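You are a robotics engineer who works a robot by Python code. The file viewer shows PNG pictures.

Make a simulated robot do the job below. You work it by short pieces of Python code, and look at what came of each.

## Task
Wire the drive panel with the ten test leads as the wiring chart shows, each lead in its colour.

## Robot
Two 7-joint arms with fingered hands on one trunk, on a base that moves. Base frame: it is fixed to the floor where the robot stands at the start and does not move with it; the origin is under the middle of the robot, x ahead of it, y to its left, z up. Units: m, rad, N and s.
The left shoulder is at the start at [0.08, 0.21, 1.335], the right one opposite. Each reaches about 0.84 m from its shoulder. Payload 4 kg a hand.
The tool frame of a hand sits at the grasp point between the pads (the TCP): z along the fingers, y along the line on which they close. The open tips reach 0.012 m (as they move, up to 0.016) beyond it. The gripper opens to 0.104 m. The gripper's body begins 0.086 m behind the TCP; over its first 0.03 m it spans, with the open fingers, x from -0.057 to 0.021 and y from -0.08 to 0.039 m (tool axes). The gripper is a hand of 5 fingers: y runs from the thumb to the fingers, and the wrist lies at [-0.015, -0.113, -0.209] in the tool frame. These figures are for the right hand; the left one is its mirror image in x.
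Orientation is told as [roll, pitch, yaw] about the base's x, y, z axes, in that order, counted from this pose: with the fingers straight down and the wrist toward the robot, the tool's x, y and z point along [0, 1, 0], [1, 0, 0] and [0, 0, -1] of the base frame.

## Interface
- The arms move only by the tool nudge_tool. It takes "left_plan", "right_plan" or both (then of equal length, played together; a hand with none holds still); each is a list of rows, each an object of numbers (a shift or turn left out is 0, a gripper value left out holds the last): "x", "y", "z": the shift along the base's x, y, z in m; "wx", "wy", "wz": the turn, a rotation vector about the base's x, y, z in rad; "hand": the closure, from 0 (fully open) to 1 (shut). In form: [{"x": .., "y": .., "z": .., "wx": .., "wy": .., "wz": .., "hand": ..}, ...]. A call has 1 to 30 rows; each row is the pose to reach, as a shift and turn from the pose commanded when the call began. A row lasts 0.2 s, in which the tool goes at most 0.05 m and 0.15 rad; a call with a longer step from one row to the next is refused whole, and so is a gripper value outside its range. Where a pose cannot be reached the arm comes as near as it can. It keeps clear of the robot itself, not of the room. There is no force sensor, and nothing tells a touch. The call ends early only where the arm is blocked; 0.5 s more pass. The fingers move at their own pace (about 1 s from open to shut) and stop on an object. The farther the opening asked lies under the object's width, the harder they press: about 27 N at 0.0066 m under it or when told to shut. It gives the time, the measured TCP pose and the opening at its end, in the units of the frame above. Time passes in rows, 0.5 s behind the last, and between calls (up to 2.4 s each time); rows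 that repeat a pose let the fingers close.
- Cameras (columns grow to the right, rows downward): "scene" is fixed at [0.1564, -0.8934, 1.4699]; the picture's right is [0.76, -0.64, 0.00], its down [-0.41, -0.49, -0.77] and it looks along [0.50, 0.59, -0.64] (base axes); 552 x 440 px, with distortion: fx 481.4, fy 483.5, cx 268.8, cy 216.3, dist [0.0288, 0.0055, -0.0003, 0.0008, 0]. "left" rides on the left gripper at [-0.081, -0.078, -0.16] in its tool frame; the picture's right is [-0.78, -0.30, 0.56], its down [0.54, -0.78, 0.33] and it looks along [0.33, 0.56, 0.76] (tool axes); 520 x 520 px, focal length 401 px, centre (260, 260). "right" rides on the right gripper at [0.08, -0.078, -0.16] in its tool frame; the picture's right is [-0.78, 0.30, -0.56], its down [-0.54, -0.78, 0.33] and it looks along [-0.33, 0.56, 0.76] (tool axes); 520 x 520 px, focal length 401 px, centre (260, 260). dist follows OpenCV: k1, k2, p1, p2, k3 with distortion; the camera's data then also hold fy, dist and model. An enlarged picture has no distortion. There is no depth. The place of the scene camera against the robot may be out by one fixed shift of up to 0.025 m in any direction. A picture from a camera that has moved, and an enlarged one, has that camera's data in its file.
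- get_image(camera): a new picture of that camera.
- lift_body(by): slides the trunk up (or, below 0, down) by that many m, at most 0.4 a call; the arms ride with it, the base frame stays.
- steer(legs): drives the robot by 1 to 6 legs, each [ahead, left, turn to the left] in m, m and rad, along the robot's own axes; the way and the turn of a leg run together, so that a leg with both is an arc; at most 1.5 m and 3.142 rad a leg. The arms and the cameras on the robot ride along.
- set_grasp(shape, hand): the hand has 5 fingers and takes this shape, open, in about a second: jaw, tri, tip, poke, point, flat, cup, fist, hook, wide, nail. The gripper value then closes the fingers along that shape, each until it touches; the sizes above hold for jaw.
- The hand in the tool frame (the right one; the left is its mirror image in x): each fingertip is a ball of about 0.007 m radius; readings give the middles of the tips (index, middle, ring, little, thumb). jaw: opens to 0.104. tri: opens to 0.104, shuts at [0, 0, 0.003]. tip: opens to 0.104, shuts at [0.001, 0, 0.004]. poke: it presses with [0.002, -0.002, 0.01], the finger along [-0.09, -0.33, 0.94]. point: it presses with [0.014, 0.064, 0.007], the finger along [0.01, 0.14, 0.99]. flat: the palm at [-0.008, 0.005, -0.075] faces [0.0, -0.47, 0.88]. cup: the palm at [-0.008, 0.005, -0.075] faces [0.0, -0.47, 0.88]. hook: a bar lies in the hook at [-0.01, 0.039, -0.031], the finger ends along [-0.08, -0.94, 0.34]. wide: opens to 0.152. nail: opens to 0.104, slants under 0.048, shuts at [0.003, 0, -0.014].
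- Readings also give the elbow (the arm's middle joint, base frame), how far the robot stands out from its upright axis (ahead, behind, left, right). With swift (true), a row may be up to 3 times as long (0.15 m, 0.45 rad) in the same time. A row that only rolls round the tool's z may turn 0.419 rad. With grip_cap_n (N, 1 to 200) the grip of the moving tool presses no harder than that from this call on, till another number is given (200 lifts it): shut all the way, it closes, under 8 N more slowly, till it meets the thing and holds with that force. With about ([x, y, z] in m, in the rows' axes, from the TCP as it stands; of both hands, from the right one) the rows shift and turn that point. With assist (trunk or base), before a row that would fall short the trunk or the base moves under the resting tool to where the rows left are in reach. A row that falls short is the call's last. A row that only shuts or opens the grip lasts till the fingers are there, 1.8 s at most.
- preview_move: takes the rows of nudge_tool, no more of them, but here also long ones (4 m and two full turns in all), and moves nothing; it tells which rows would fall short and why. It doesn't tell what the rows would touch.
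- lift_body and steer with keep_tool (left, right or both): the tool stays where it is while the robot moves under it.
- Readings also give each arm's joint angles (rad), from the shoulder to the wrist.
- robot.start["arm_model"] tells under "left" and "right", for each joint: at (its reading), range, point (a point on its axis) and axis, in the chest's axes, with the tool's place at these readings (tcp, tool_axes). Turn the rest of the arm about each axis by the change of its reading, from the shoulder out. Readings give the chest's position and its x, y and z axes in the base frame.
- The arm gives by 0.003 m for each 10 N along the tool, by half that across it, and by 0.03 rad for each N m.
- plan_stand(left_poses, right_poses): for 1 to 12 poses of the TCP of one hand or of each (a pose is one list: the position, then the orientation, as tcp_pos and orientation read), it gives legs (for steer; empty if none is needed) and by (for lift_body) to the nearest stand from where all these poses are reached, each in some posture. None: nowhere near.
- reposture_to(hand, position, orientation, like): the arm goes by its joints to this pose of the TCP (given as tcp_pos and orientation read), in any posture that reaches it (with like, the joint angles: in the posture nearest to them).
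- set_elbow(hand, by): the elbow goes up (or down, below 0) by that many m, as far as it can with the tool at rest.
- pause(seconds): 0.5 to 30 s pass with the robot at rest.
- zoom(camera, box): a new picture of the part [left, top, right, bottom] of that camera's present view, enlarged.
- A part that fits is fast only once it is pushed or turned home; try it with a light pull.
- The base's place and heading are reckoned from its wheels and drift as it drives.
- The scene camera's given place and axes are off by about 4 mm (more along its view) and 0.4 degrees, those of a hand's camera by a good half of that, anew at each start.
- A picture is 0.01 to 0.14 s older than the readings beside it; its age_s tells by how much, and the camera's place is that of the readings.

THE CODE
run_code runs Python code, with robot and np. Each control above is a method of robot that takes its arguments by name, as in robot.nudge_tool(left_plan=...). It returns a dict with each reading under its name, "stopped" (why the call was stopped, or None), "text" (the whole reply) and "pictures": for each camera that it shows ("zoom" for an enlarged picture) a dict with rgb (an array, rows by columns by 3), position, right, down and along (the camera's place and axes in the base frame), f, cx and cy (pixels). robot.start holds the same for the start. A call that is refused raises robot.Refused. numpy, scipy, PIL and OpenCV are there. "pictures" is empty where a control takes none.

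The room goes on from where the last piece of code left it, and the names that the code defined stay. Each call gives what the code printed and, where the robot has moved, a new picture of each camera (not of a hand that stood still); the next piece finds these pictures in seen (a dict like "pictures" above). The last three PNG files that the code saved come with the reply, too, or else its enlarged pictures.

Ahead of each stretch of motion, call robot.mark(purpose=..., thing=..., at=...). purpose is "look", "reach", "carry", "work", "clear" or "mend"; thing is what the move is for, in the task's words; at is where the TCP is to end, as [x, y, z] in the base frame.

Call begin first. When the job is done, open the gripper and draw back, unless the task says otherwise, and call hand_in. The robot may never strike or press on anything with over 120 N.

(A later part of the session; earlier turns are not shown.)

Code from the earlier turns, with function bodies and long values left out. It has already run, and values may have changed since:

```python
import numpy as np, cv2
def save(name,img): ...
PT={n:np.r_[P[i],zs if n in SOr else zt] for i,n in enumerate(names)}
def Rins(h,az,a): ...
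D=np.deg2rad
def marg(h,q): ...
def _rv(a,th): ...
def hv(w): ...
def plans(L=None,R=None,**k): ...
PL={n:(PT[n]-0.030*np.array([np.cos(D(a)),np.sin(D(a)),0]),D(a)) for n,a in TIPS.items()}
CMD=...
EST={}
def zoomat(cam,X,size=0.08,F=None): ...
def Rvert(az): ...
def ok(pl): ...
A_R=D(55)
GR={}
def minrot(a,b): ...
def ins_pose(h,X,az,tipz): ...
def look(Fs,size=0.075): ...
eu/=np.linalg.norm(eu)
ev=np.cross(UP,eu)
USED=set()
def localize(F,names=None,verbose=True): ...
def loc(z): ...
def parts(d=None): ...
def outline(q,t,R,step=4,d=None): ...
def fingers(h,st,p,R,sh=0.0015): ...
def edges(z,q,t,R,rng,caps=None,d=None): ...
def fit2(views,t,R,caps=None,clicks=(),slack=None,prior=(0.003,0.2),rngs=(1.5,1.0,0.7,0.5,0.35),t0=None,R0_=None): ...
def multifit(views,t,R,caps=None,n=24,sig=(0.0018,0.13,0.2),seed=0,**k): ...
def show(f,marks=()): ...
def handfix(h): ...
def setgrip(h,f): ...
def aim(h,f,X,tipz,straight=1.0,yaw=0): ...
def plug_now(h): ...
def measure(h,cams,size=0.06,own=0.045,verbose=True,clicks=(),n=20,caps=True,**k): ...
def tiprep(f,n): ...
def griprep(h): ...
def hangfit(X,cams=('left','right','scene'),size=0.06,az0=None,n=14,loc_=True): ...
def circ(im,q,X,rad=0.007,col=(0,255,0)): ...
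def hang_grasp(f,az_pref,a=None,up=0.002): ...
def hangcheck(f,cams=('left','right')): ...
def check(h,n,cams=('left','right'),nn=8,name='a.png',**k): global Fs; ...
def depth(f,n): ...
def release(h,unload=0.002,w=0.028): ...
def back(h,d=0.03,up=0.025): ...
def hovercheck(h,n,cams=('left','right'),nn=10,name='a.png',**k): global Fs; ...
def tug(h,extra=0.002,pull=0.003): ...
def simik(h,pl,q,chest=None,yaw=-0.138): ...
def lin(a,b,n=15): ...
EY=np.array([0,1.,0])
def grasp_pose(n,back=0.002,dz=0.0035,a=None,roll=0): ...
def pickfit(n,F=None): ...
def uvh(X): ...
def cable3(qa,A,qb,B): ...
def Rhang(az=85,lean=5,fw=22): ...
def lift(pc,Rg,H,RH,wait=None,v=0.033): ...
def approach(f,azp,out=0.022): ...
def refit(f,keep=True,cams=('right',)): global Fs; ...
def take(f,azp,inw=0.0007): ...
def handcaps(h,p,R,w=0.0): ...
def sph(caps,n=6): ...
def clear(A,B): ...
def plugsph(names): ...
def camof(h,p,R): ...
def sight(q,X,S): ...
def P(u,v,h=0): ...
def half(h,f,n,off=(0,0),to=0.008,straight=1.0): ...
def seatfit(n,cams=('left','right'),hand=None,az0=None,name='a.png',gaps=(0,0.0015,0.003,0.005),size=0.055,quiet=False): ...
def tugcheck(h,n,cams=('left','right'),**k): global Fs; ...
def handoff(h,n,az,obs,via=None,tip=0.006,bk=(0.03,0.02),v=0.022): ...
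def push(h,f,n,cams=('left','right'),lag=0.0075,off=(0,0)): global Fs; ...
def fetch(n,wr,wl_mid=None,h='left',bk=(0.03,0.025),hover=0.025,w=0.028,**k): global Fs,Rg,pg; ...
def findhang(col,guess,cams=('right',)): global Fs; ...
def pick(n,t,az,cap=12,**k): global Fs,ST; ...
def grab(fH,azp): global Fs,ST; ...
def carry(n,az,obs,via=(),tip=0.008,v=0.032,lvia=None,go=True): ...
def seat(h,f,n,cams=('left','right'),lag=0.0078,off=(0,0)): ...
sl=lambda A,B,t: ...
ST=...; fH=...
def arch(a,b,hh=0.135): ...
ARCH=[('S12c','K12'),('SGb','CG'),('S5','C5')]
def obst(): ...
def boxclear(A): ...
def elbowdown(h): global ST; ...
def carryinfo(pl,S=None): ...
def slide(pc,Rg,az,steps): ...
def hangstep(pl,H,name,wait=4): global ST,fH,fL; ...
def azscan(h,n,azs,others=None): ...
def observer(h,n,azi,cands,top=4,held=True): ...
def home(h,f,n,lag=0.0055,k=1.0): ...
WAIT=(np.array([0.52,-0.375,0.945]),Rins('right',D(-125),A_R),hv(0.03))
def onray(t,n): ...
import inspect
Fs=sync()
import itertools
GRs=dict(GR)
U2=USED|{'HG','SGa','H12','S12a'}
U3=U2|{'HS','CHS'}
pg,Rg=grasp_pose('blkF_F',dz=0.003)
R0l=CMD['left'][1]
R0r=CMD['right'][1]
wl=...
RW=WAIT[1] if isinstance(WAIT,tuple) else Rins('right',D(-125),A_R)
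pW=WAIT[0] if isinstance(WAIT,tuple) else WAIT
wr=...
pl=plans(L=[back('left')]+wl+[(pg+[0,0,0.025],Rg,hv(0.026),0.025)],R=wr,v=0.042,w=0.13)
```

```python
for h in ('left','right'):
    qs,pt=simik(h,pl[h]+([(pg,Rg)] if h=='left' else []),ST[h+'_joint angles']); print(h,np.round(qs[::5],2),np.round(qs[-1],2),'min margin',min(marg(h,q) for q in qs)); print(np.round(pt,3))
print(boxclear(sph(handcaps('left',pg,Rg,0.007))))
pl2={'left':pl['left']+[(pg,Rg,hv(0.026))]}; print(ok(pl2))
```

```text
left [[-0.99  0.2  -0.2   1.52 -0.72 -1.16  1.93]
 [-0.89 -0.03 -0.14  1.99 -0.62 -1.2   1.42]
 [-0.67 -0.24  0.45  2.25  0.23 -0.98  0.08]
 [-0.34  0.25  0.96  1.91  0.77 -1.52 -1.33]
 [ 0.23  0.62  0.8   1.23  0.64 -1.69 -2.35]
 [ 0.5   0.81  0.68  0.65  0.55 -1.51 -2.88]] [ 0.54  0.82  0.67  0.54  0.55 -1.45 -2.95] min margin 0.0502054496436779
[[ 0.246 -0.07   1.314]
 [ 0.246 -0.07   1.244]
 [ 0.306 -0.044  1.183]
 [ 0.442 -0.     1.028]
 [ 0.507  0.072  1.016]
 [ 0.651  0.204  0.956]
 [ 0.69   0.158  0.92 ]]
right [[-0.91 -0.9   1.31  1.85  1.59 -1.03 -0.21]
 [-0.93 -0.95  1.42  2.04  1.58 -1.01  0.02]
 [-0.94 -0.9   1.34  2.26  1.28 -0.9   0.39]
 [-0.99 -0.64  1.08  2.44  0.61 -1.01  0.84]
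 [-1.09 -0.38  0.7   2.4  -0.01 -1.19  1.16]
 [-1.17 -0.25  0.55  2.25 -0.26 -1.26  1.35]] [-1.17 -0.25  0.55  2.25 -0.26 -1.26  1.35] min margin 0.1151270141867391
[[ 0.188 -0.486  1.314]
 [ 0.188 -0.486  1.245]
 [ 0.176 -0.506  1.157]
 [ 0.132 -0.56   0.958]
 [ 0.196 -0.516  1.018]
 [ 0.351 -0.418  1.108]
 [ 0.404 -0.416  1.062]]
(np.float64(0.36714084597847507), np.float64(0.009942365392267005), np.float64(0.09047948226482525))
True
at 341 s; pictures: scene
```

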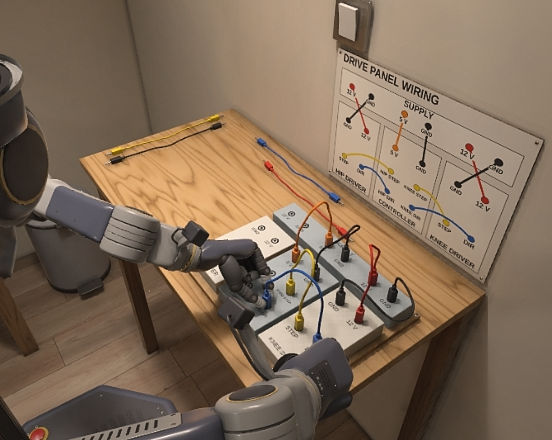

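```python
t,az=fetch('blkF_F',wr,wl,dz=0.003,w=0.026)
```

```text
boots 0.000..0.000; hands 0.133; leads L 0.024 R 0.024; box L 0.033 R 0.093; wall 0.091
left 26 rows; at [0.793  0.0779 0.835 ] err mm [ 2.1 -0.   0.1] rot [ 0.     0.002 -0.004] w 0.0255 q [ 0.5   0.79  0.66  0.68  0.57 -1.52 -2.87] elbow [ 0.44 -0.01  1.02]
right 26 rows; at [ 0.5203 -0.3738  0.9443] err mm [ 0.3  1.2 -0.7] rot [-0.001 -0.003 -0.002] w 0.0302 q [-1.05 -0.26  0.44  2.26 -0.28 -1.25  1.34] elbow [ 0.12 -0.56  0.96]
blkF_F seen at [0.7998 0.0766 0.805 ] az -4.4 vs map mm [ 3.8 -2.4  0. ] az -5.0
at 349 s; pictures: scene, right, left, a.png
```

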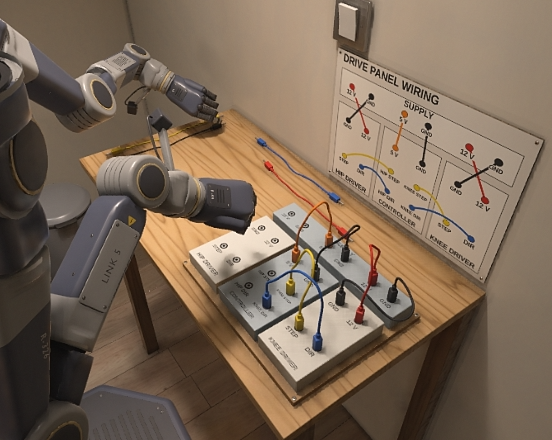

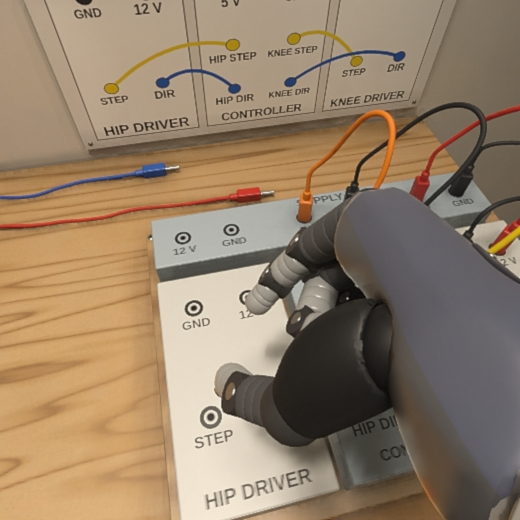

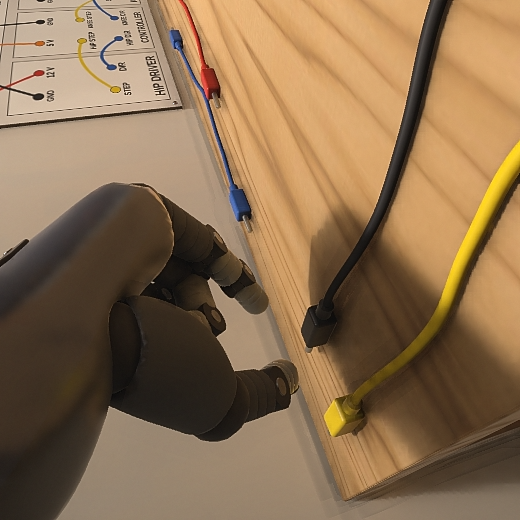

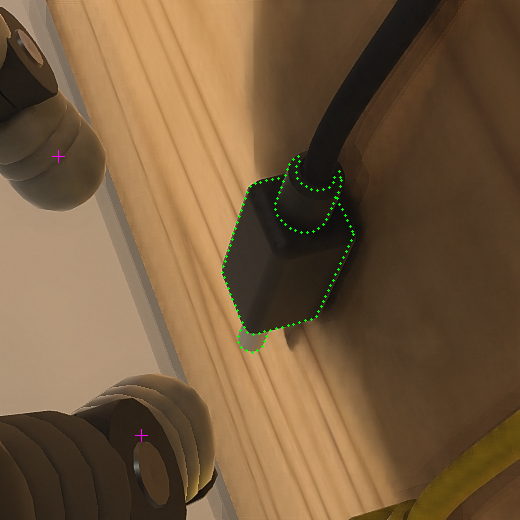

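```python
t=onray(t,'blkF_F')
old=PL['blkF_F']; PL['blkF_F']=(t,az); pg,Rg=grasp_pose('blkF_F',dz=0.003); PL['blkF_F']=old
if ok(plans(L=[(pg,Rg,None)],v=0.009,ease=False)):
    pc,Rg=pick('blkF_F',t,az,dz=0.003)
```

```text
on ray [0.7968 0.0782 0.8062]
left 4 rows; at [0.7926 0.077  0.8112] err mm [ 1.1 -0.2  0.3] rot [-0.003  0.002 -0.004] w 0.0081 q [ 0.52  0.79  0.66  0.58  0.57 -1.46 -2.93] elbow [ 0.44 -0.01  1.02]
[-0.0017  0.0107  0.0038  0.0003 -0.0106  0.0028]
  48 [(75, 106)] centre [0.7965 0.0773 0.8066] pin dir [ 0.998 -0.068  0.01 ] tilt 90.6 face az 158.0 slack [-0. -0.] sd [0.7 0.6 0.4]
  47 [(74, 106)] centre [0.7965 0.0773 0.8066] pin dir [ 0.998 -0.068  0.01 ] tilt 90.6 face az 154.0 slack [-0. -0.] sd [0.7 0.6 0.4]
left in hand: centre mm [-0.5 -0.9  6.2] a 49.3 side -0.8 roll 0.0
at 351 s; pictures: scene, left, c.png
```

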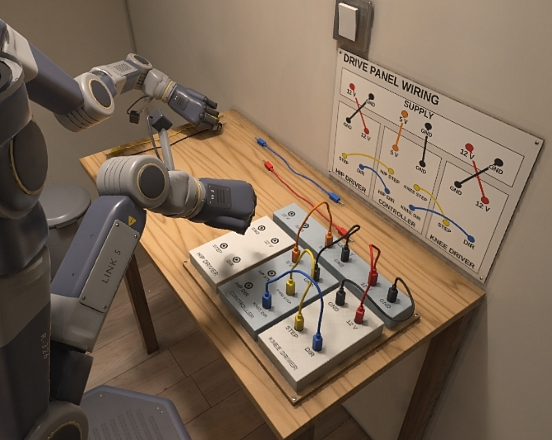

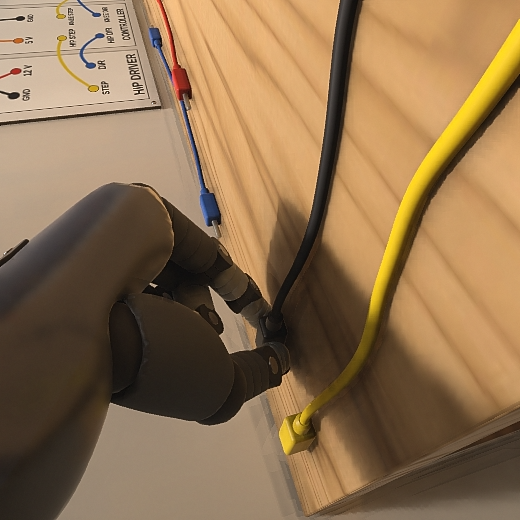

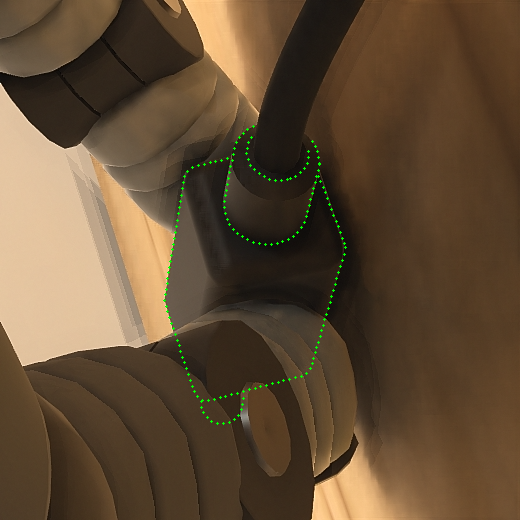

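```python
H=np.array([0.60,-0.20,1.11]); RH=Rhang(85,10,20)
wl=[(pc+[-0.004,0,0.03],Rg,1.0,0.015),(np.array([0.73,0.05,0.95]),sl(Rg,RH,0.3),1.0),(np.array([0.65,-0.02,1.08]),sl(Rg,RH,0.68),1.0,0.03),(H,RH,1.0,0.022)]
pl=plans(L=wl,v=0.035,w=0.13); carryinfo(pl); print(len(pl['left']))
qs,pt=simik('left',pl['left'],ST['left_joint angles']); print(np.round(qs[::5],2),min(marg('left',q) for q in qs))
if ok(pl): hangstep(pl,H,'black lead',5)
```

```text
boots 0.000..0.000; hands 0.113; leads L 0.280 R 0.054; box L 0.273 R 0.092; wall 0.076
24
[[ 0.52  0.79  0.66  0.6   0.57 -1.46 -2.92]
 [ 0.29  0.65  0.78  1.22  0.65 -1.67 -2.33]
 [ 0.02  0.61  0.91  1.88  0.61 -1.85 -1.45]
 [-0.25  0.62  0.9   2.23  0.36 -1.9  -0.85]
 [-0.65  0.59  0.73  2.38 -0.1  -1.82 -0.34]] 0.07997174841967558
left 24 rows; at [ 0.6003 -0.1997  1.1101] err mm [0.3 0.3 0.1] rot [0.001 0.006 0.003] w 0.0054 q [-0.88  0.63  0.7   2.35 -0.36 -1.76 -0.15] elbow [ 0.32 -0.21  0.99]
[(np.float64(5.5), [0.571, -0.267, 0.884], 30), (np.float64(5.3), [0.571, -0.266, 0.883], 45)]
  64 [(106, 159)] centre [ 0.5662 -0.2693  0.8931] pin dir [-0.021  0.009 -1.   ] tilt 1.3 face az 43.1 slack [ 0. -0.] sd [0.8 0.6 1.6]
  64 [(106, 159)] centre [ 0.5661 -0.2693  0.8932] pin dir [-0.021  0.009 -1.   ] tilt 1.3 face az 43.0 slack [ 0. -0.] sd [0.8 0.6 1.6]
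hanging: centre [ 0.5662 -0.2693  0.8931] pin dir [-0.021  0.009 -1.   ] tilt 1.3 face az 43.1 [(106, 159)]
  -11 [(17, 108), (34, 135)] centre [ 0.603  -0.1995  1.1034] pin dir [ 0.207  0.513 -0.833] tilt 33.6 face az 99.8 slack [-0.  -0.   0.1  0.1] sd [0.7 0.4 0.5]
  -13 [(16, 107), (33, 136)] centre [ 0.6031 -0.1993  1.1032] pin dir [ 0.202  0.513 -0.834] tilt 33.5 face az 98.3 slack [-0.   0.   0.1  0.1] sd [0.7 0.4 0.5]
left in hand: centre mm [1.8 0.5 6.9] a 49.5 side -7.6 roll 2.7
at 362 s; pictures: scene, left, b.png, a.png
```

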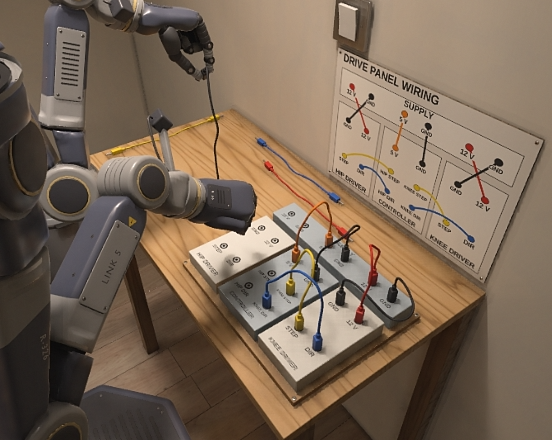

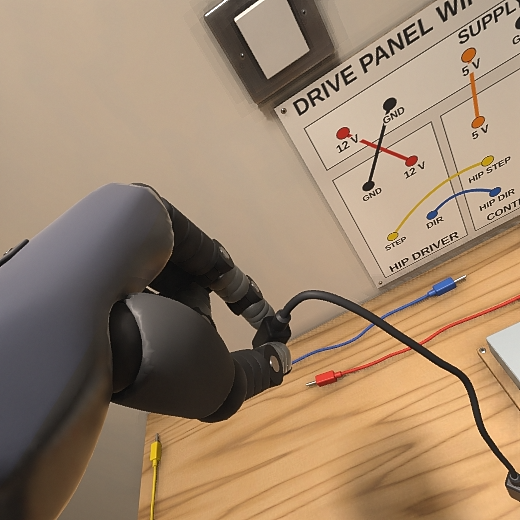

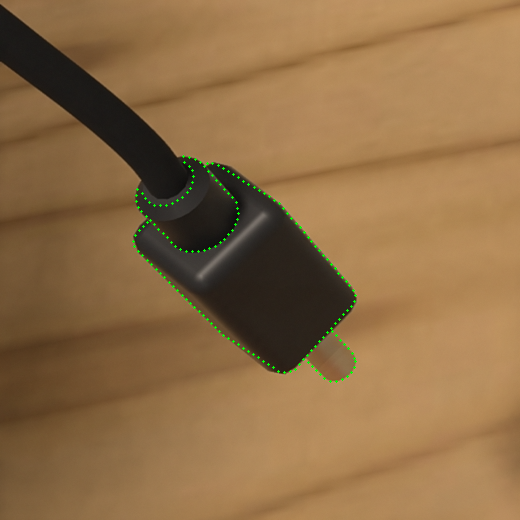

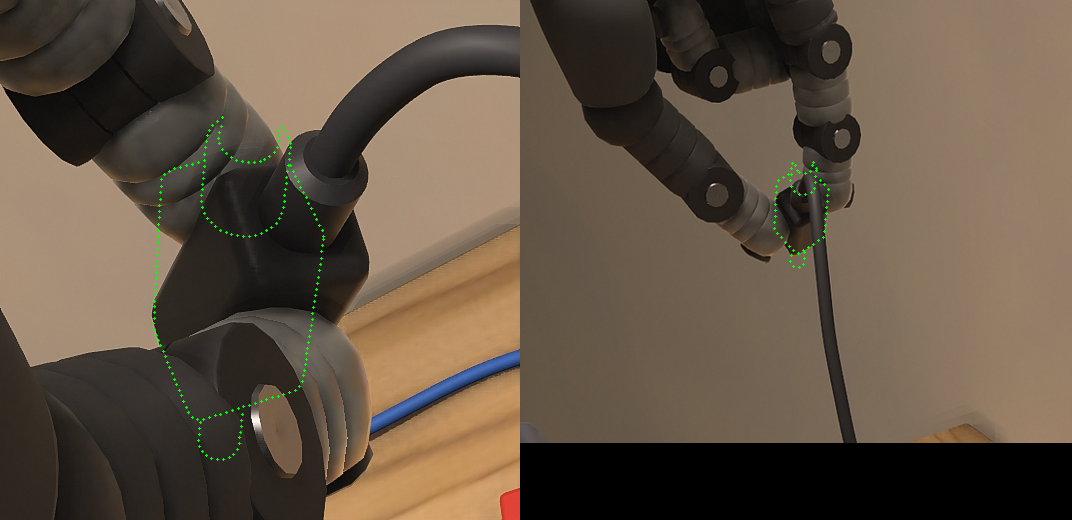

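```python
print(np.array(ST['left_fingertips'])[[0,4]].ravel())
def widefit(h,cams,g0=None,alist=(15,22,29,36,43,50),n=6):
    res=[]; g0=np.array([-0.0005,-0.0015,0.0055]) if g0 is None else g0
    p,R=handfix(h); vs=None
    for a in alist:
        G=Rins(h,0,D(a)).T@Rvert(0); t=p+R@g0; Rr=R@G
        if vs is None: vs=[loc(zoomat(c,t+Rr[:,0]*(0.008 if c!=h else -0.004),0.06 if c!=h else 0.045,Fs[c])) for c in cams]
        print('a',a); res.append(multifit(vs,t,Rr,fingers(h,ST,*EST[h]),slack=[1.0 if z['cam']=='scene' else 0.4 for z in vs],n=n,sig=(0.0018,0.1,0.12)))
    res.sort(key=lambda f:-f['score']); return res[0]
fL=widefit('left',('left','scene')); setgrip('left',fL); griprep('left'); save('a.png',show(fL))
```

```text
[-0.0012  0.0114  0.0054 -0.0003 -0.0113  0.0033]
a 15
  -25 [(16, 147), (19, 91)] centre [ 0.6012 -0.2009  1.1038] pin dir [ 0.257  0.893 -0.369] tilt 68.4 face az 124.3 slack [-0.  -0.  -0.   0.1] sd [0.7 0.4 0.6]
  -26 [(16, 152), (19, 92)] centre [ 0.6017 -0.2015  1.1038] pin dir [ 0.285  0.901 -0.327] tilt 70.9 face az 128.2 slack [-0.  -0.  -0.1  0.2] sd [0.7 0.4 0.6]
a 22
  -24 [(16, 116), (10, 83)] centre [ 0.597  -0.2019  1.1021] pin dir [ 0.266  0.874 -0.407] tilt 66.0 face az 122.0 slack [ 0.  -0.  -0.1  0.1] sd [0.9 0.4 0.6]
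  -24 [(18, 132), (15, 92)] centre [ 0.6013 -0.1992  1.1039] pin dir [ 0.21   0.866 -0.455] tilt 63.0 face az 115.9 slack [-0.  -0.  -0.1  0.2] sd [0.8 0.4 0.5]
a 29
  58 [(71, 110), (42, 104)] centre [ 0.6015 -0.2011  1.1028] pin dir [ 0.295  0.667 -0.684] tilt 46.9 face az 99.4 slack [-0.1 -0.1 -0.2  0.7] sd [0.5 0.3 0.4]
  30 [(59, 109), (25, 105)] centre [ 0.6014 -0.2007  1.1028] pin dir [ 0.264  0.69  -0.674] tilt 47.6 face az 102.3 slack [-0.  -0.   0.1  0.3] sd [0.6 0.4 0.5]
a 36
  59 [(71, 110), (42, 104)] centre [ 0.6016 -0.2011  1.1028] pin dir [ 0.297  0.667 -0.683] tilt 46.9 face az 99.6 slack [-0.1 -0.1 -0.2  0.7] sd [0.5 0.3 0.4]
  59 [(71, 111), (42, 102)] centre [ 0.6016 -0.2011  1.1028] pin dir [ 0.297  0.667 -0.684] tilt 46.9 face az 99.7 slack [-0.1 -0.1 -0.1  0.7] sd [0.5 0.3 0.4]
a 43
  61 [(71, 111), (44, 102)] centre [ 0.6015 -0.2011  1.1028] pin dir [ 0.295  0.667 -0.684] tilt 46.9 face az 99.7 slack [-0.1 -0.1 -0.2  0.7] sd [0.5 0.3 0.4]
  56 [(71, 110), (41, 106)] centre [ 0.6016 -0.2011  1.1028] pin dir [ 0.298  0.667 -0.683] tilt 46.9 face az 99.5 slack [-0.1 -0.1 -0.1  0.7] sd [0.5 0.3 0.4]
a 50
  -15 [(14, 102), (28, 123)] centre [ 0.6011 -0.1997  1.1031] pin dir [ 0.303  0.522 -0.797] tilt 37.1 face az 99.5 slack [-0.  -0.  -0.1  0.3] sd [0.6 0.4 0.6]
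  -17 [(17, 103), (24, 124)] centre [ 0.6015 -0.1994  1.1026] pin dir [ 0.269  0.533 -0.802] tilt 36.7 face az 98.3 slack [-0.   0.   0.1 -0. ] sd [0.7 0.4 0.5]
left in hand: centre mm [ 0.2 -0.9  7.3] a 38.1 side -0.7 roll 2.5
at 362 s; pictures: a.png
```

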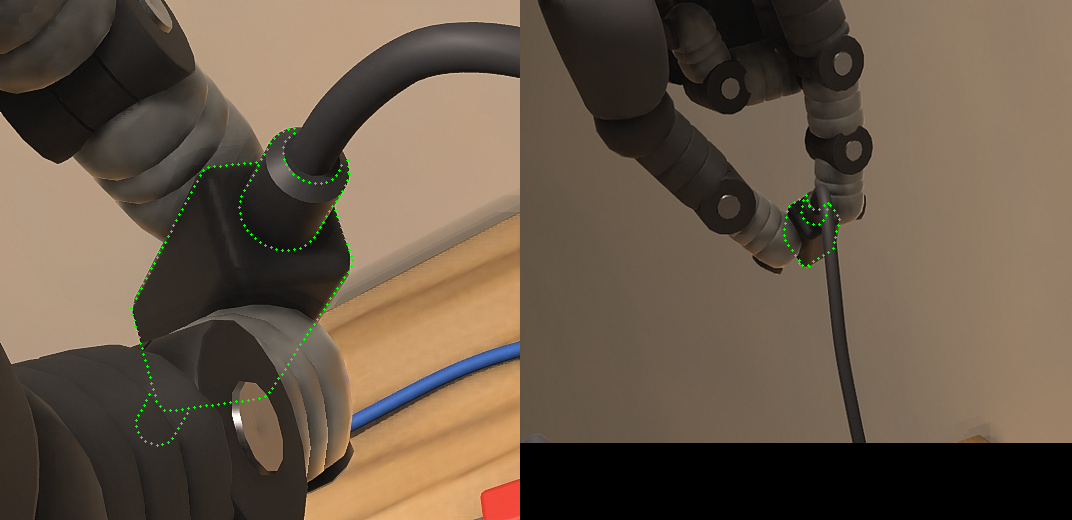

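```python
fR=grab(fH,-140)
azscan('right','HG',[-130,-140,-150,-160])
azscan('left','SGa',[40,55,70],USED|{'HG'})
o=observer('right','HG',-145,itertools.product([-0.13,-0.11,-0.09,-0.07],[0.03,0.055,0.08,0.1],[0.02,0.035,0.05],[45,58,70]),top=8)
```

```text
grasp az -137 [ 0.5654 -0.2702  0.8975]
right 5 rows; at [ 0.5486 -0.2861  0.9005] err mm [-0.7 -0.9 -0. ] rot [0.001 0.001 0.004] w 0.0316 q [-1.16  0.04  0.23  1.89 -0.67 -1.4   1.75] elbow [ 0.18 -0.49  0.95]
  98 [(61, 133), (111, 159)] centre [ 0.5645 -0.27    0.8951] pin dir [-0.017  0.012 -1.   ] tilt 1.2 face az 42.0 slack [ 0.   0.1  0.  -0.6] sd [0.3 0.2 0.6]
  98 [(61, 133), (111, 159)] centre [ 0.5645 -0.27    0.8951] pin dir [-0.016  0.012 -1.   ] tilt 1.2 face az 42.0 slack [ 0.   0.1  0.  -0.6] sd [0.3 0.2 0.6]
plug - ball mid mm: outward 21.0 along pinch -0.3 up -3.2
right 4 rows; at [ 0.5643 -0.2706  0.9007] err mm [-0.5 -0.2  1.5] rot [-0.     0.006  0.008] w 0.008 q [-1.15  0.12  0.22  1.81 -0.69 -1.4   1.76] elbow [ 0.19 -0.47  0.95]
[ 0.0015  0.0092  0.0045 -0.0003 -0.0127  0.0039]
  42 [(68, 103)] centre [ 0.5622 -0.2682  0.8946] pin dir [-0.02  0.02 -1.  ] tilt 1.6 face az 42.4 slack [0. 0.] sd [0.7 0.5 0.9]
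  41 [(67, 103)] centre [ 0.5622 -0.2682  0.8946] pin dir [-0.02   0.021 -1.   ] tilt 1.7 face az 42.5 slack [0. 0.] sd [0.7 0.5 0.9]
right in hand: centre mm [-2.4 -3.4  4.5] a 55.4 side -0.4 roll 0.3
  right HG az -130 plugs 28 mm, arches 20, panel 6 mm, reach 0.000/0.78
  right HG az -140 plugs 36 mm, arches 29, panel 6 mm, reach 0.000/0.81
  right HG az -150 plugs 42 mm, arches 38, panel 6 mm, reach 0.000/0.72
  right HG az -160 plugs 48 mm, arches 46, panel 6 mm, reach 0.000/0.58
  left SGa az 40 plugs 45 mm, arches 51, panel 2 mm, reach 0.000/0.45
  left SGa az 55 plugs 40 mm, arches 56, panel 2 mm, reach 0.000/0.81
  left SGa az 70 plugs 27 mm, arches 60, panel 2 mm, reach 0.000/0.95
  9.7 (-0.13, 0.1, 0.02, 45) [14.  9.  3.] 30 0.15 0.227 39
  9.7 (-0.13, 0.1, 0.035, 45) [13.  8.  3.] 44 0.152 0.227 41
  9.7 (-0.11, 0.1, 0.02, 45) [13.  8.  3.] 34 0.134 0.207 42
  9.7 (-0.09, 0.1, 0.02, 45) [13.  8.  3.] 38 0.12 0.188 44
  9.7 (-0.07, 0.1, 0.02, 45) [12.  7.  3.] 43 0.107 0.168 46
  9.7 (-0.11, 0.1, 0.035, 45) [13.  8.  3.] 49 0.136 0.207 43
  9.7 (-0.13, 0.08, 0.02, 45) [13.  8.  3.] 57 0.136 0.225 40
  9.6 (-0.09, 0.1, 0.035, 45) [12.  7.  3.] 54 0.122 0.187 46
at 367 s; pictures: scene, right, b.png, a.png
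```

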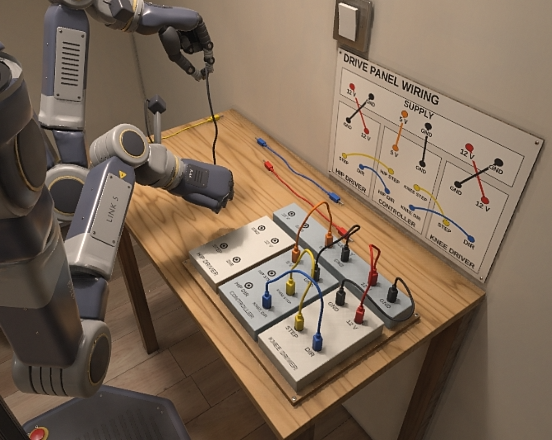

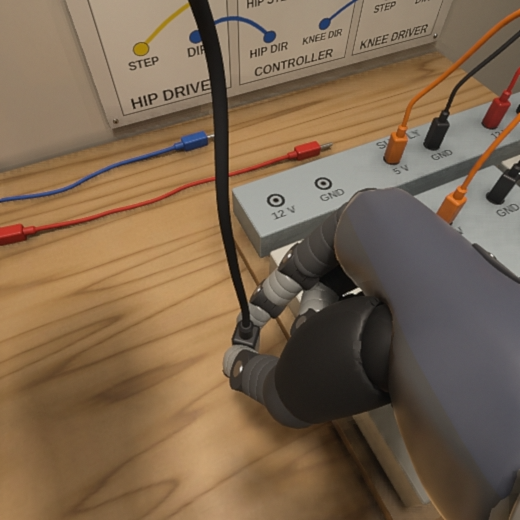

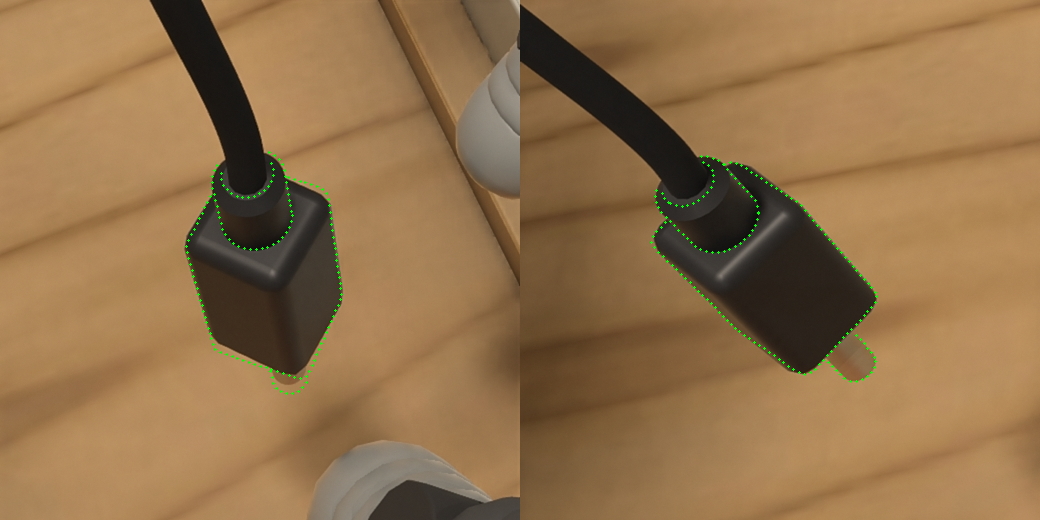

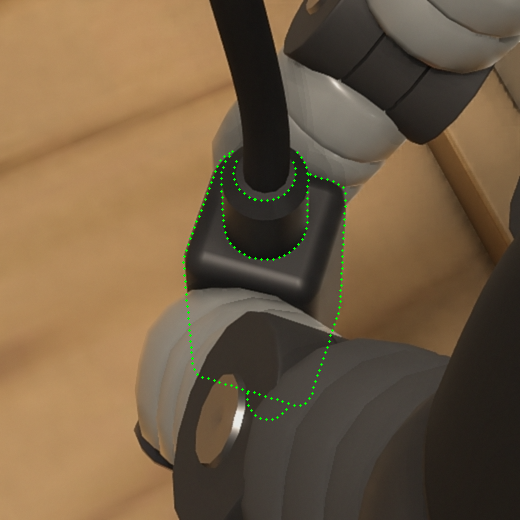

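```python
carry('HG',-142,(-0.09,0.08,0.03,52),via=[(-0.18,-0.02,0.03,0.5)])
fR=hovercheck('right','HG',nn=16)
```

```text
boots 0.122..0.206; hands 0.049; leads L 0.186 R 0.032; box L 0.064 R 0.008; wall 0.093
left 13 rows; at [ 0.6939 -0.2633  0.9044] err mm [ 0.7  1.8 -0.9] rot [-0.001 -0.001  0.002] w 0.0048 q [-0.29  0.8   1.    0.98  0.39 -1.74 -0.63] elbow [ 0.43 -0.17  1.03]
right 13 rows; at [ 0.6039 -0.3553  0.8854] err mm [0.  0.  1.7] rot [-0.001  0.    -0.003] w 0.0081 q [-0.99  0.05  0.33  1.81 -0.62 -1.24  1.65] elbow [ 0.18 -0.49  0.94]
sockets seen {'left': 2, 'right': 2} tips [ 0.0015  0.0092  0.0045 -0.0005 -0.0116  0.0016]
  118 [(128, 160), (55, 99)] centre [ 0.6035 -0.3539  0.8766] pin dir [ 0.023  0.027 -0.999] tilt 2.0 face az 39.3 slack [-0.  0.  0. -0.] sd [0.2 0.3 0.3]
  116 [(127, 160), (53, 99)] centre [ 0.6035 -0.3539  0.8766] pin dir [ 0.023  0.028 -0.999] tilt 2.1 face az 39.5 slack [-0.  0.  0. -0.] sd [0.2 0.3 0.3]
tip - HG mm [ 2.  -0.7  6. ] tilt 2.0
right in hand: centre mm [-3.2 -2.4  6.9] a 57.4 side -0.8 roll 1.5
at 370 s; pictures: scene, right, left, a.png
```

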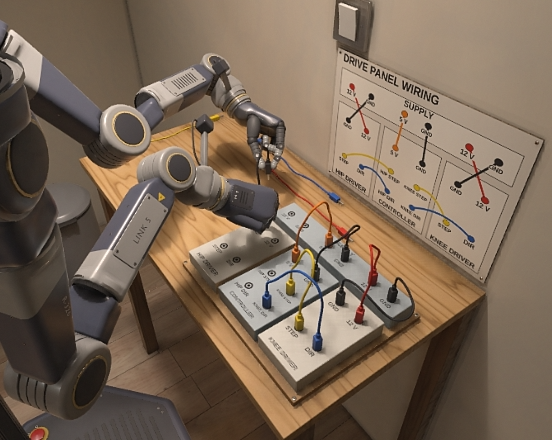

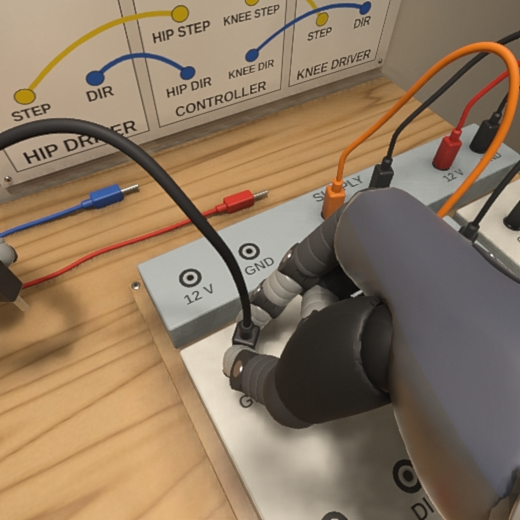

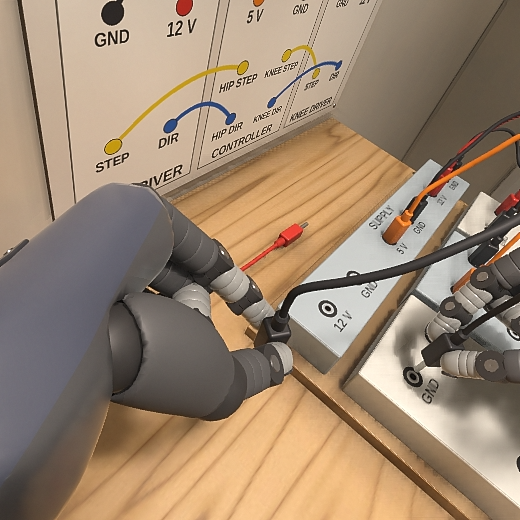

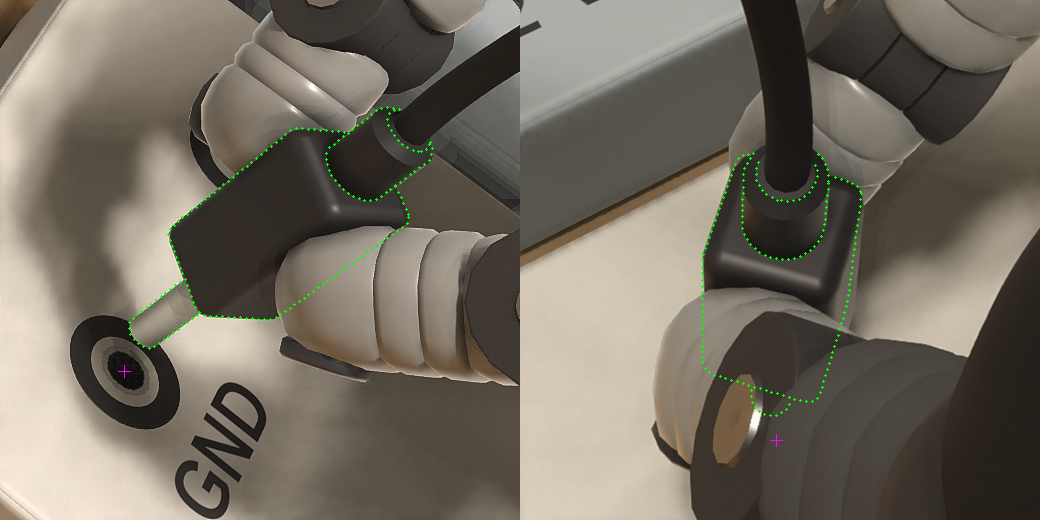

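```python
if seat('right',fR,'HG'):
    fL=measure('left',('left','scene'),n=12);setgrip('left',fL);griprep('left');save('c.png',show(fL))
    o=observer('left','SGa',58,itertools.product([-0.02,0.01,0.04,0.07],[-0.17,-0.15,-0.13],[0.03,0.055,0.08],[-135,-150,-165]),top=8,held=False)
```

```text
right 5 rows; at [ 0.6018 -0.3545  0.8721] err mm [-1.  -0.8  2.1] rot [ 0.002 -0.005 -0.003] w 0.008 q [-1.    0.05  0.32  1.78 -0.64 -1.24  1.66] elbow [ 0.18 -0.49  0.94]
hand - cmd mm [-0.7 -1.1  1.8] tips [ 0.0015  0.0092  0.0045  0.0005 -0.013   0.0027]
  87 [(99, 155), (52, 101)] centre [ 0.6017 -0.3518  0.8653] pin dir [ 0.023  0.002 -1.   ] tilt 1.3 face az 36.4 slack [ 0.   0.1  0.  -0.1] sd [0.2 0.3 0.3]
  86 [(100, 156), (50, 99)] centre [ 0.6017 -0.3518  0.8653] pin dir [ 0.022  0.002 -1.   ] tilt 1.3 face az 36.3 slack [ 0.   0.1  0.  -0.1] sd [0.2 0.3 0.3]
tip - HG mm [ 0.2  0.7 -5.3] tilt 1.3
right in hand: centre mm [-2.2 -2.8  6.3] a 58.3 side -0.1 roll 1.4
side mm [ 0.3 -0.4 -0. ] down mm 16.9 raise 0
right 6 rows; at [ 0.6027 -0.3544  0.8609] err mm [-0.5 -0.2  7.7] rot [ 0.008 -0.012 -0.006] w 0.0075 q [-0.99  0.04  0.32  1.75 -0.65 -1.2   1.7 ] elbow [ 0.18 -0.49  0.95]
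hand - cmd mm [-0.1 -0.6  7.2] tips [ 0.0015  0.0092  0.0045  0.0013 -0.0123  0.0034]
HG gap mm [(np.float64(0.1), 53), (np.float64(-0.2), 48), (np.float64(-0.1), 45)] [(80, 149), (38, 97)] slack [-0.1  0.1 -0.5 -0.1]
right 4 rows; at [ 0.603  -0.3542  0.8617] err mm [-0.1  0.5 -1.7] rot [ 0.005  0.002 -0.002] w 0.0069 q [-0.99  0.04  0.32  1.76 -0.64 -1.22  1.68] elbow [ 0.18 -0.49  0.94]
hand - cmd mm [-0.2 -0.5 -1.4] tips [ 0.0015  0.0092  0.0045  0.0001 -0.0133  0.0025]
HG gap mm [(np.float64(0.4), 63), (np.float64(0.3), 60), (np.float64(0.3), 58)] [(70, 153), (57, 102)] slack [ 0.1  0.2  0.1 -0. ]
HG SEATED
  77 [(70, 116), (78, 170)] centre [ 0.6906 -0.269   0.8997] pin dir [ 0.024 -0.082 -0.996] tilt 4.9 face az 49.4 slack [-0.  -0.  -0.1  0.2] sd [0.3 0.3 0.4]
  73 [(64, 114), (81, 171)] centre [ 0.6905 -0.2691  0.8998] pin dir [ 0.017 -0.09  -0.996] tilt 5.2 face az 51.2 slack [-0.  -0.  -0.1  0.2] sd [0.3 0.4 0.4]
left in hand: centre mm [ 0.9 -0.3  7.4] a 41.0 side 3.3 roll 2.7
  9.3 (0.04, -0.17, 0.03, -150) [11.  6.  2.] 48 0.148 0.015 45
  9.3 (0.04, -0.17, 0.08, -135) [9. 5. 2.] 127 0.155 0.02 49
  9.3 (0.01, -0.17, 0.03, -135) [11.  6.  2.] 150 0.135 0.031 44
  9.1 (0.04, -0.17, 0.055, -150) [9. 5. 1.] 63 0.151 0.02 48
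  9.1 (0.01, -0.15, 0.03, -135) [10.  5.  1.] 157 0.115 0.022 46
  9.1 (0.01, -0.17, 0.055, -135) [9. 5. 1.] 157 0.138 0.036 47
  8.9 (0.01, -0.17, 0.03, -150) [10.  5.  0.] 91 0.137 0.043 45
  8.9 (-0.02, -0.17, 0.03, -135) [10.  5.  0.] 140 0.128 0.056 43
at 374 s; pictures: scene, right, a.png, c.png
```

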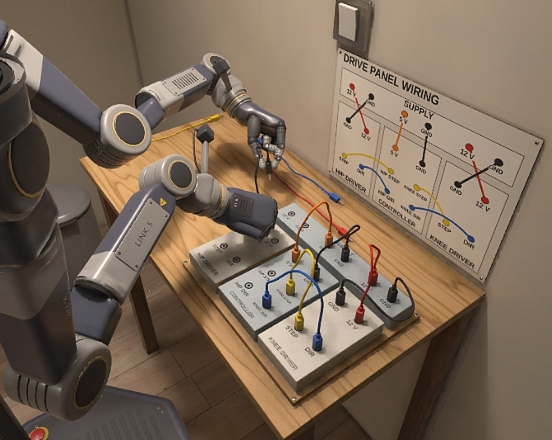

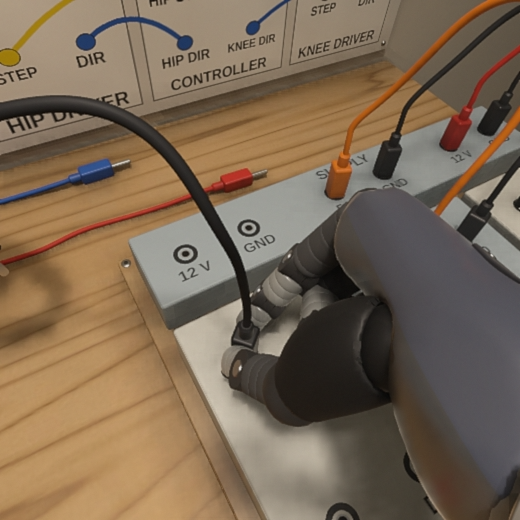

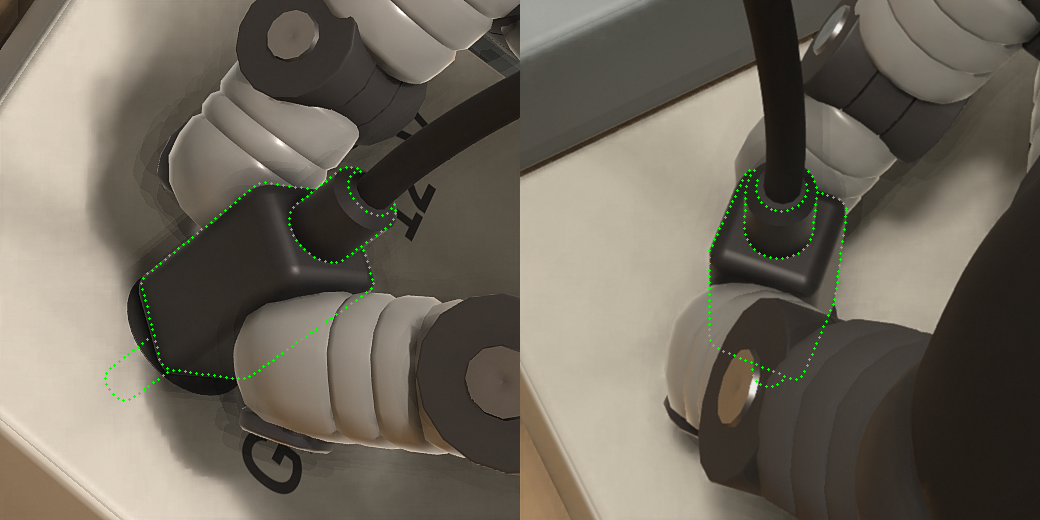

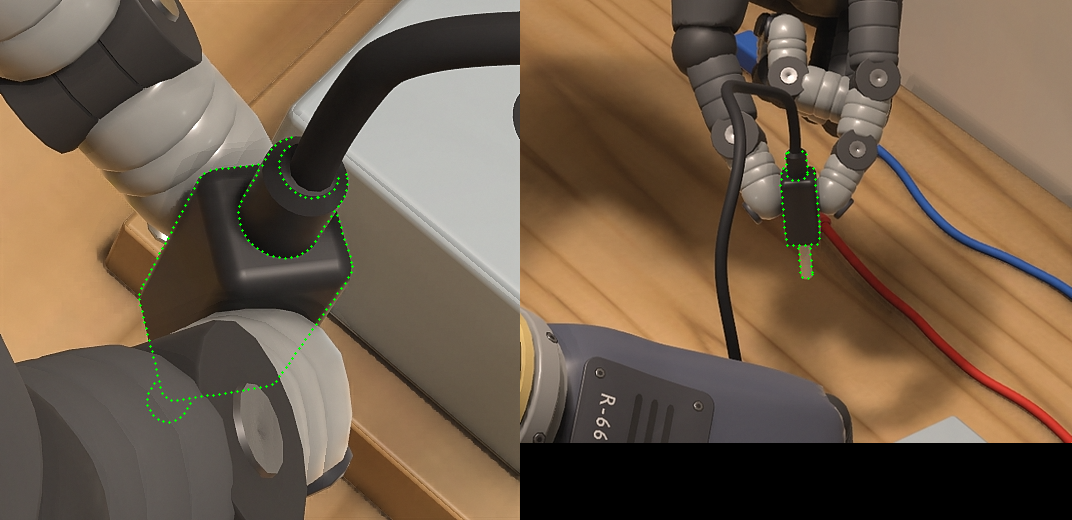

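```python
d=WAIT[0]-PT['SGa']; ob=(d@eu,d@ev,d[2]-0.03,-125); print(ob)
o=observer('left','SGa',58,[ob],held=False)
if o[0][0]>8:
    handoff('left','SGa',58,ob,bk=(0.03,0.025))
    fL=hovercheck('left','SGa',nn=16)
```

```text
(np.float64(-0.014959590918420518), np.float64(-0.1531836231108585), np.float64(0.07311042202489729), -125)
  8.1 (np.float64(-0.014959590918420518), np.float64(-0.1531836231108585), np.float64(0.07311042202489729), -125) [ 7.  3. -0.] 192 0.116 0.054 50
boots 0.000..0.000; hands 0.075; leads L 0.049 R 0.018; box L 0.006 R 0.031; wall 0.101
left 10 rows; at [ 0.6744 -0.3993  0.8818] err mm [-0.3 -1.1 -0.3] rot [-0.    -0.001  0.003] w 0.0081 q [-0.66  0.75  1.03  1.05  0.36 -1.4  -0.4 ] elbow [ 0.37 -0.22  1.02]
right 10 rows; at [ 0.5198 -0.3762  0.9451] err mm [-0.2 -1.2  0.1] rot [-0.001  0.    -0.005] w 0.0264 q [-1.05 -0.26  0.44  2.26 -0.27 -1.26  1.33] elbow [ 0.13 -0.56  0.96]
sockets seen {'left': 2, 'right': 3} tips [-0.0014  0.0111  0.0039 -0.0006 -0.0118  0.0027]
  84 [(65, 108), (84, 152)] centre [ 0.6707 -0.4034  0.877 ] pin dir [-0.062  0.018 -0.998] tilt 3.7 face az 53.6 slack [-0.1  0.   0.1  0. ] sd [0.3 0.2 0.3]
  84 [(62, 108), (87, 152)] centre [ 0.6707 -0.4034  0.877 ] pin dir [-0.066  0.019 -0.998] tilt 3.9 face az 53.7 slack [-0.1  0.   0.1  0. ] sd [0.3 0.2 0.3]
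tip - SGa mm [-2.6 -0.9  6.4] tilt 3.7
left in hand: centre mm [ 0.2 -0.8  7. ] a 42.1 side -0.4 roll 4.3
at 379 s; pictures: scene, right, left, a.png
```

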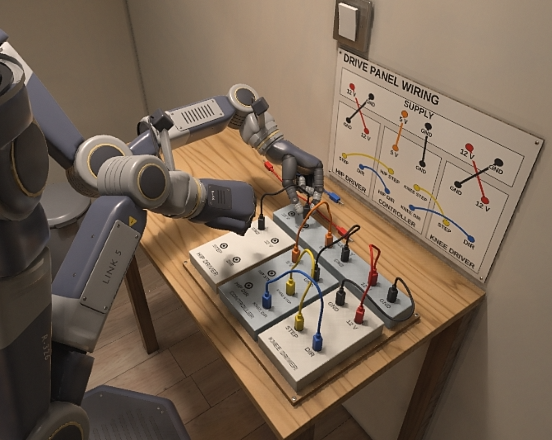

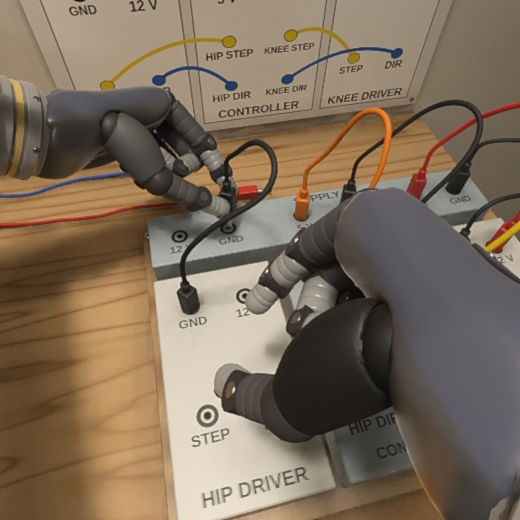

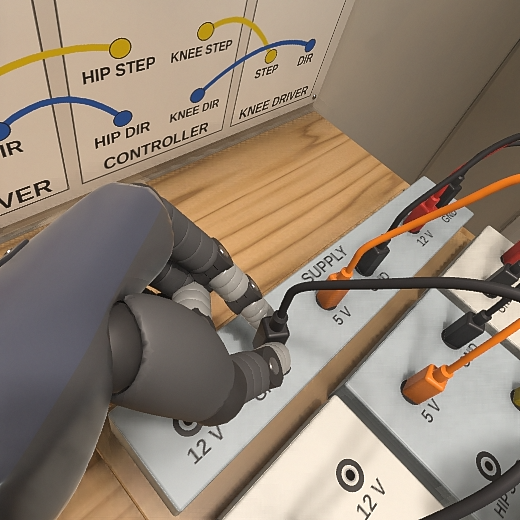

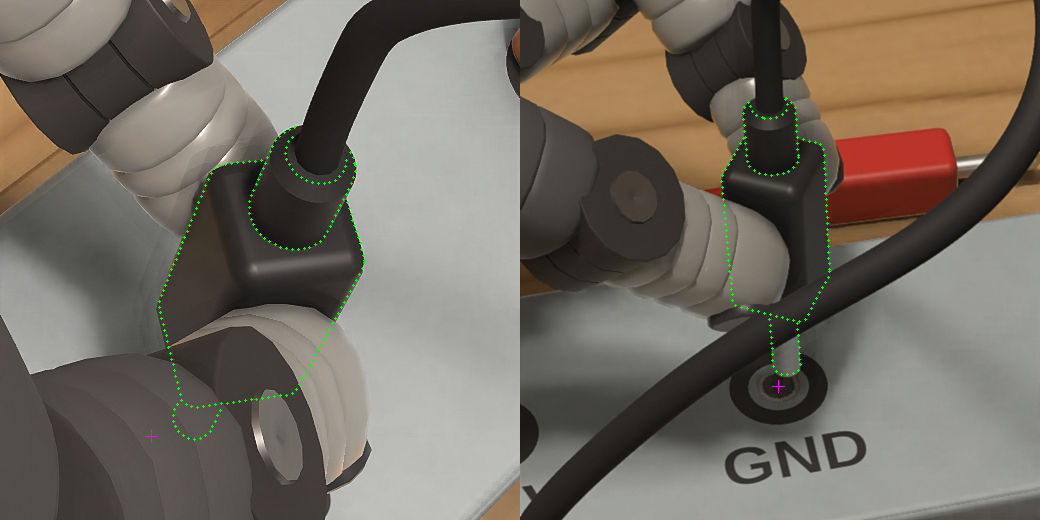

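```python
if seat('left',fL,'SGa'): ARCH.append(('SGa','HG'))
```

```text
left 5 rows; at [ 0.6764 -0.3973  0.8702] err mm [ 1.2 -0.1  2.3] rot [-0.001 -0.001 -0.   ] w 0.007 q [-0.68  0.73  1.07  1.04  0.4  -1.36 -0.5 ] elbow [ 0.37 -0.22  1.02]
hand - cmd mm [ 0.6 -0.5  1.5] tips [-0.0014  0.0111  0.0039 -0.0014 -0.0107  0.0029]
  86 [(68, 107), (81, 145)] centre [ 0.6721 -0.4016  0.8657] pin dir [-0.031 -0.016 -0.999] tilt 2.0 face az 55.1 slack [-0. -0.  0.  0.] sd [0.3 0.3 0.3]
  85 [(68, 107), (81, 145)] centre [ 0.6721 -0.4016  0.8657] pin dir [-0.031 -0.016 -0.999] tilt 2.0 face az 55.2 slack [-0. -0.  0.  0.] sd [0.3 0.3 0.3]
tip - SGa mm [-0.3  0.  -4.9] tilt 2.0
left in hand: centre mm [-0.7 -1.   6.3] a 43.7 side -1.4 roll 2.7
side mm [-0.4 -0.3 -0. ] down mm 17.6 raise 0
left 6 rows; at [ 0.6762 -0.3969  0.8566] err mm [1.5 0.6 6.3] rot [-0.012 -0.004  0.002] w 0.0071 q [-0.66  0.72  1.07  0.99  0.42 -1.32 -0.53] elbow [ 0.37 -0.22  1.01]
hand - cmd mm [ 0.9 -0.5  6.6] tips [-0.0003  0.0099  0.0043 -0.0016 -0.0109  0.0027]
SGa gap mm [(np.float64(1.0), 42), (np.float64(1.0), 42), (np.float64(0.9), 42)] [(63, 111), (43, 143)] slack [-0.2 -0.   0.1 -0. ]
left 4 rows; at [ 0.6763 -0.3979  0.8587] err mm [ 0.8  0.  -1.2] rot [0.    0.002 0.002] w 0.0068 q [-0.67  0.72  1.06  1.01  0.4  -1.33 -0.51] elbow [ 0.37 -0.22  1.01]
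hand - cmd mm [-0.2  0.  -0.8] tips [-0.0022  0.0101  0.0039  0.0005 -0.0121  0.0032]
SGa gap mm [(np.float64(0.7), 57), (np.float64(0.7), 54), (np.float64(0.7), 53)] [(67, 112), (53, 139)] slack [-0.2 -0.1 -0.   0. ]
SGa SEATED
at 383 s; pictures: scene, left, a.png
```

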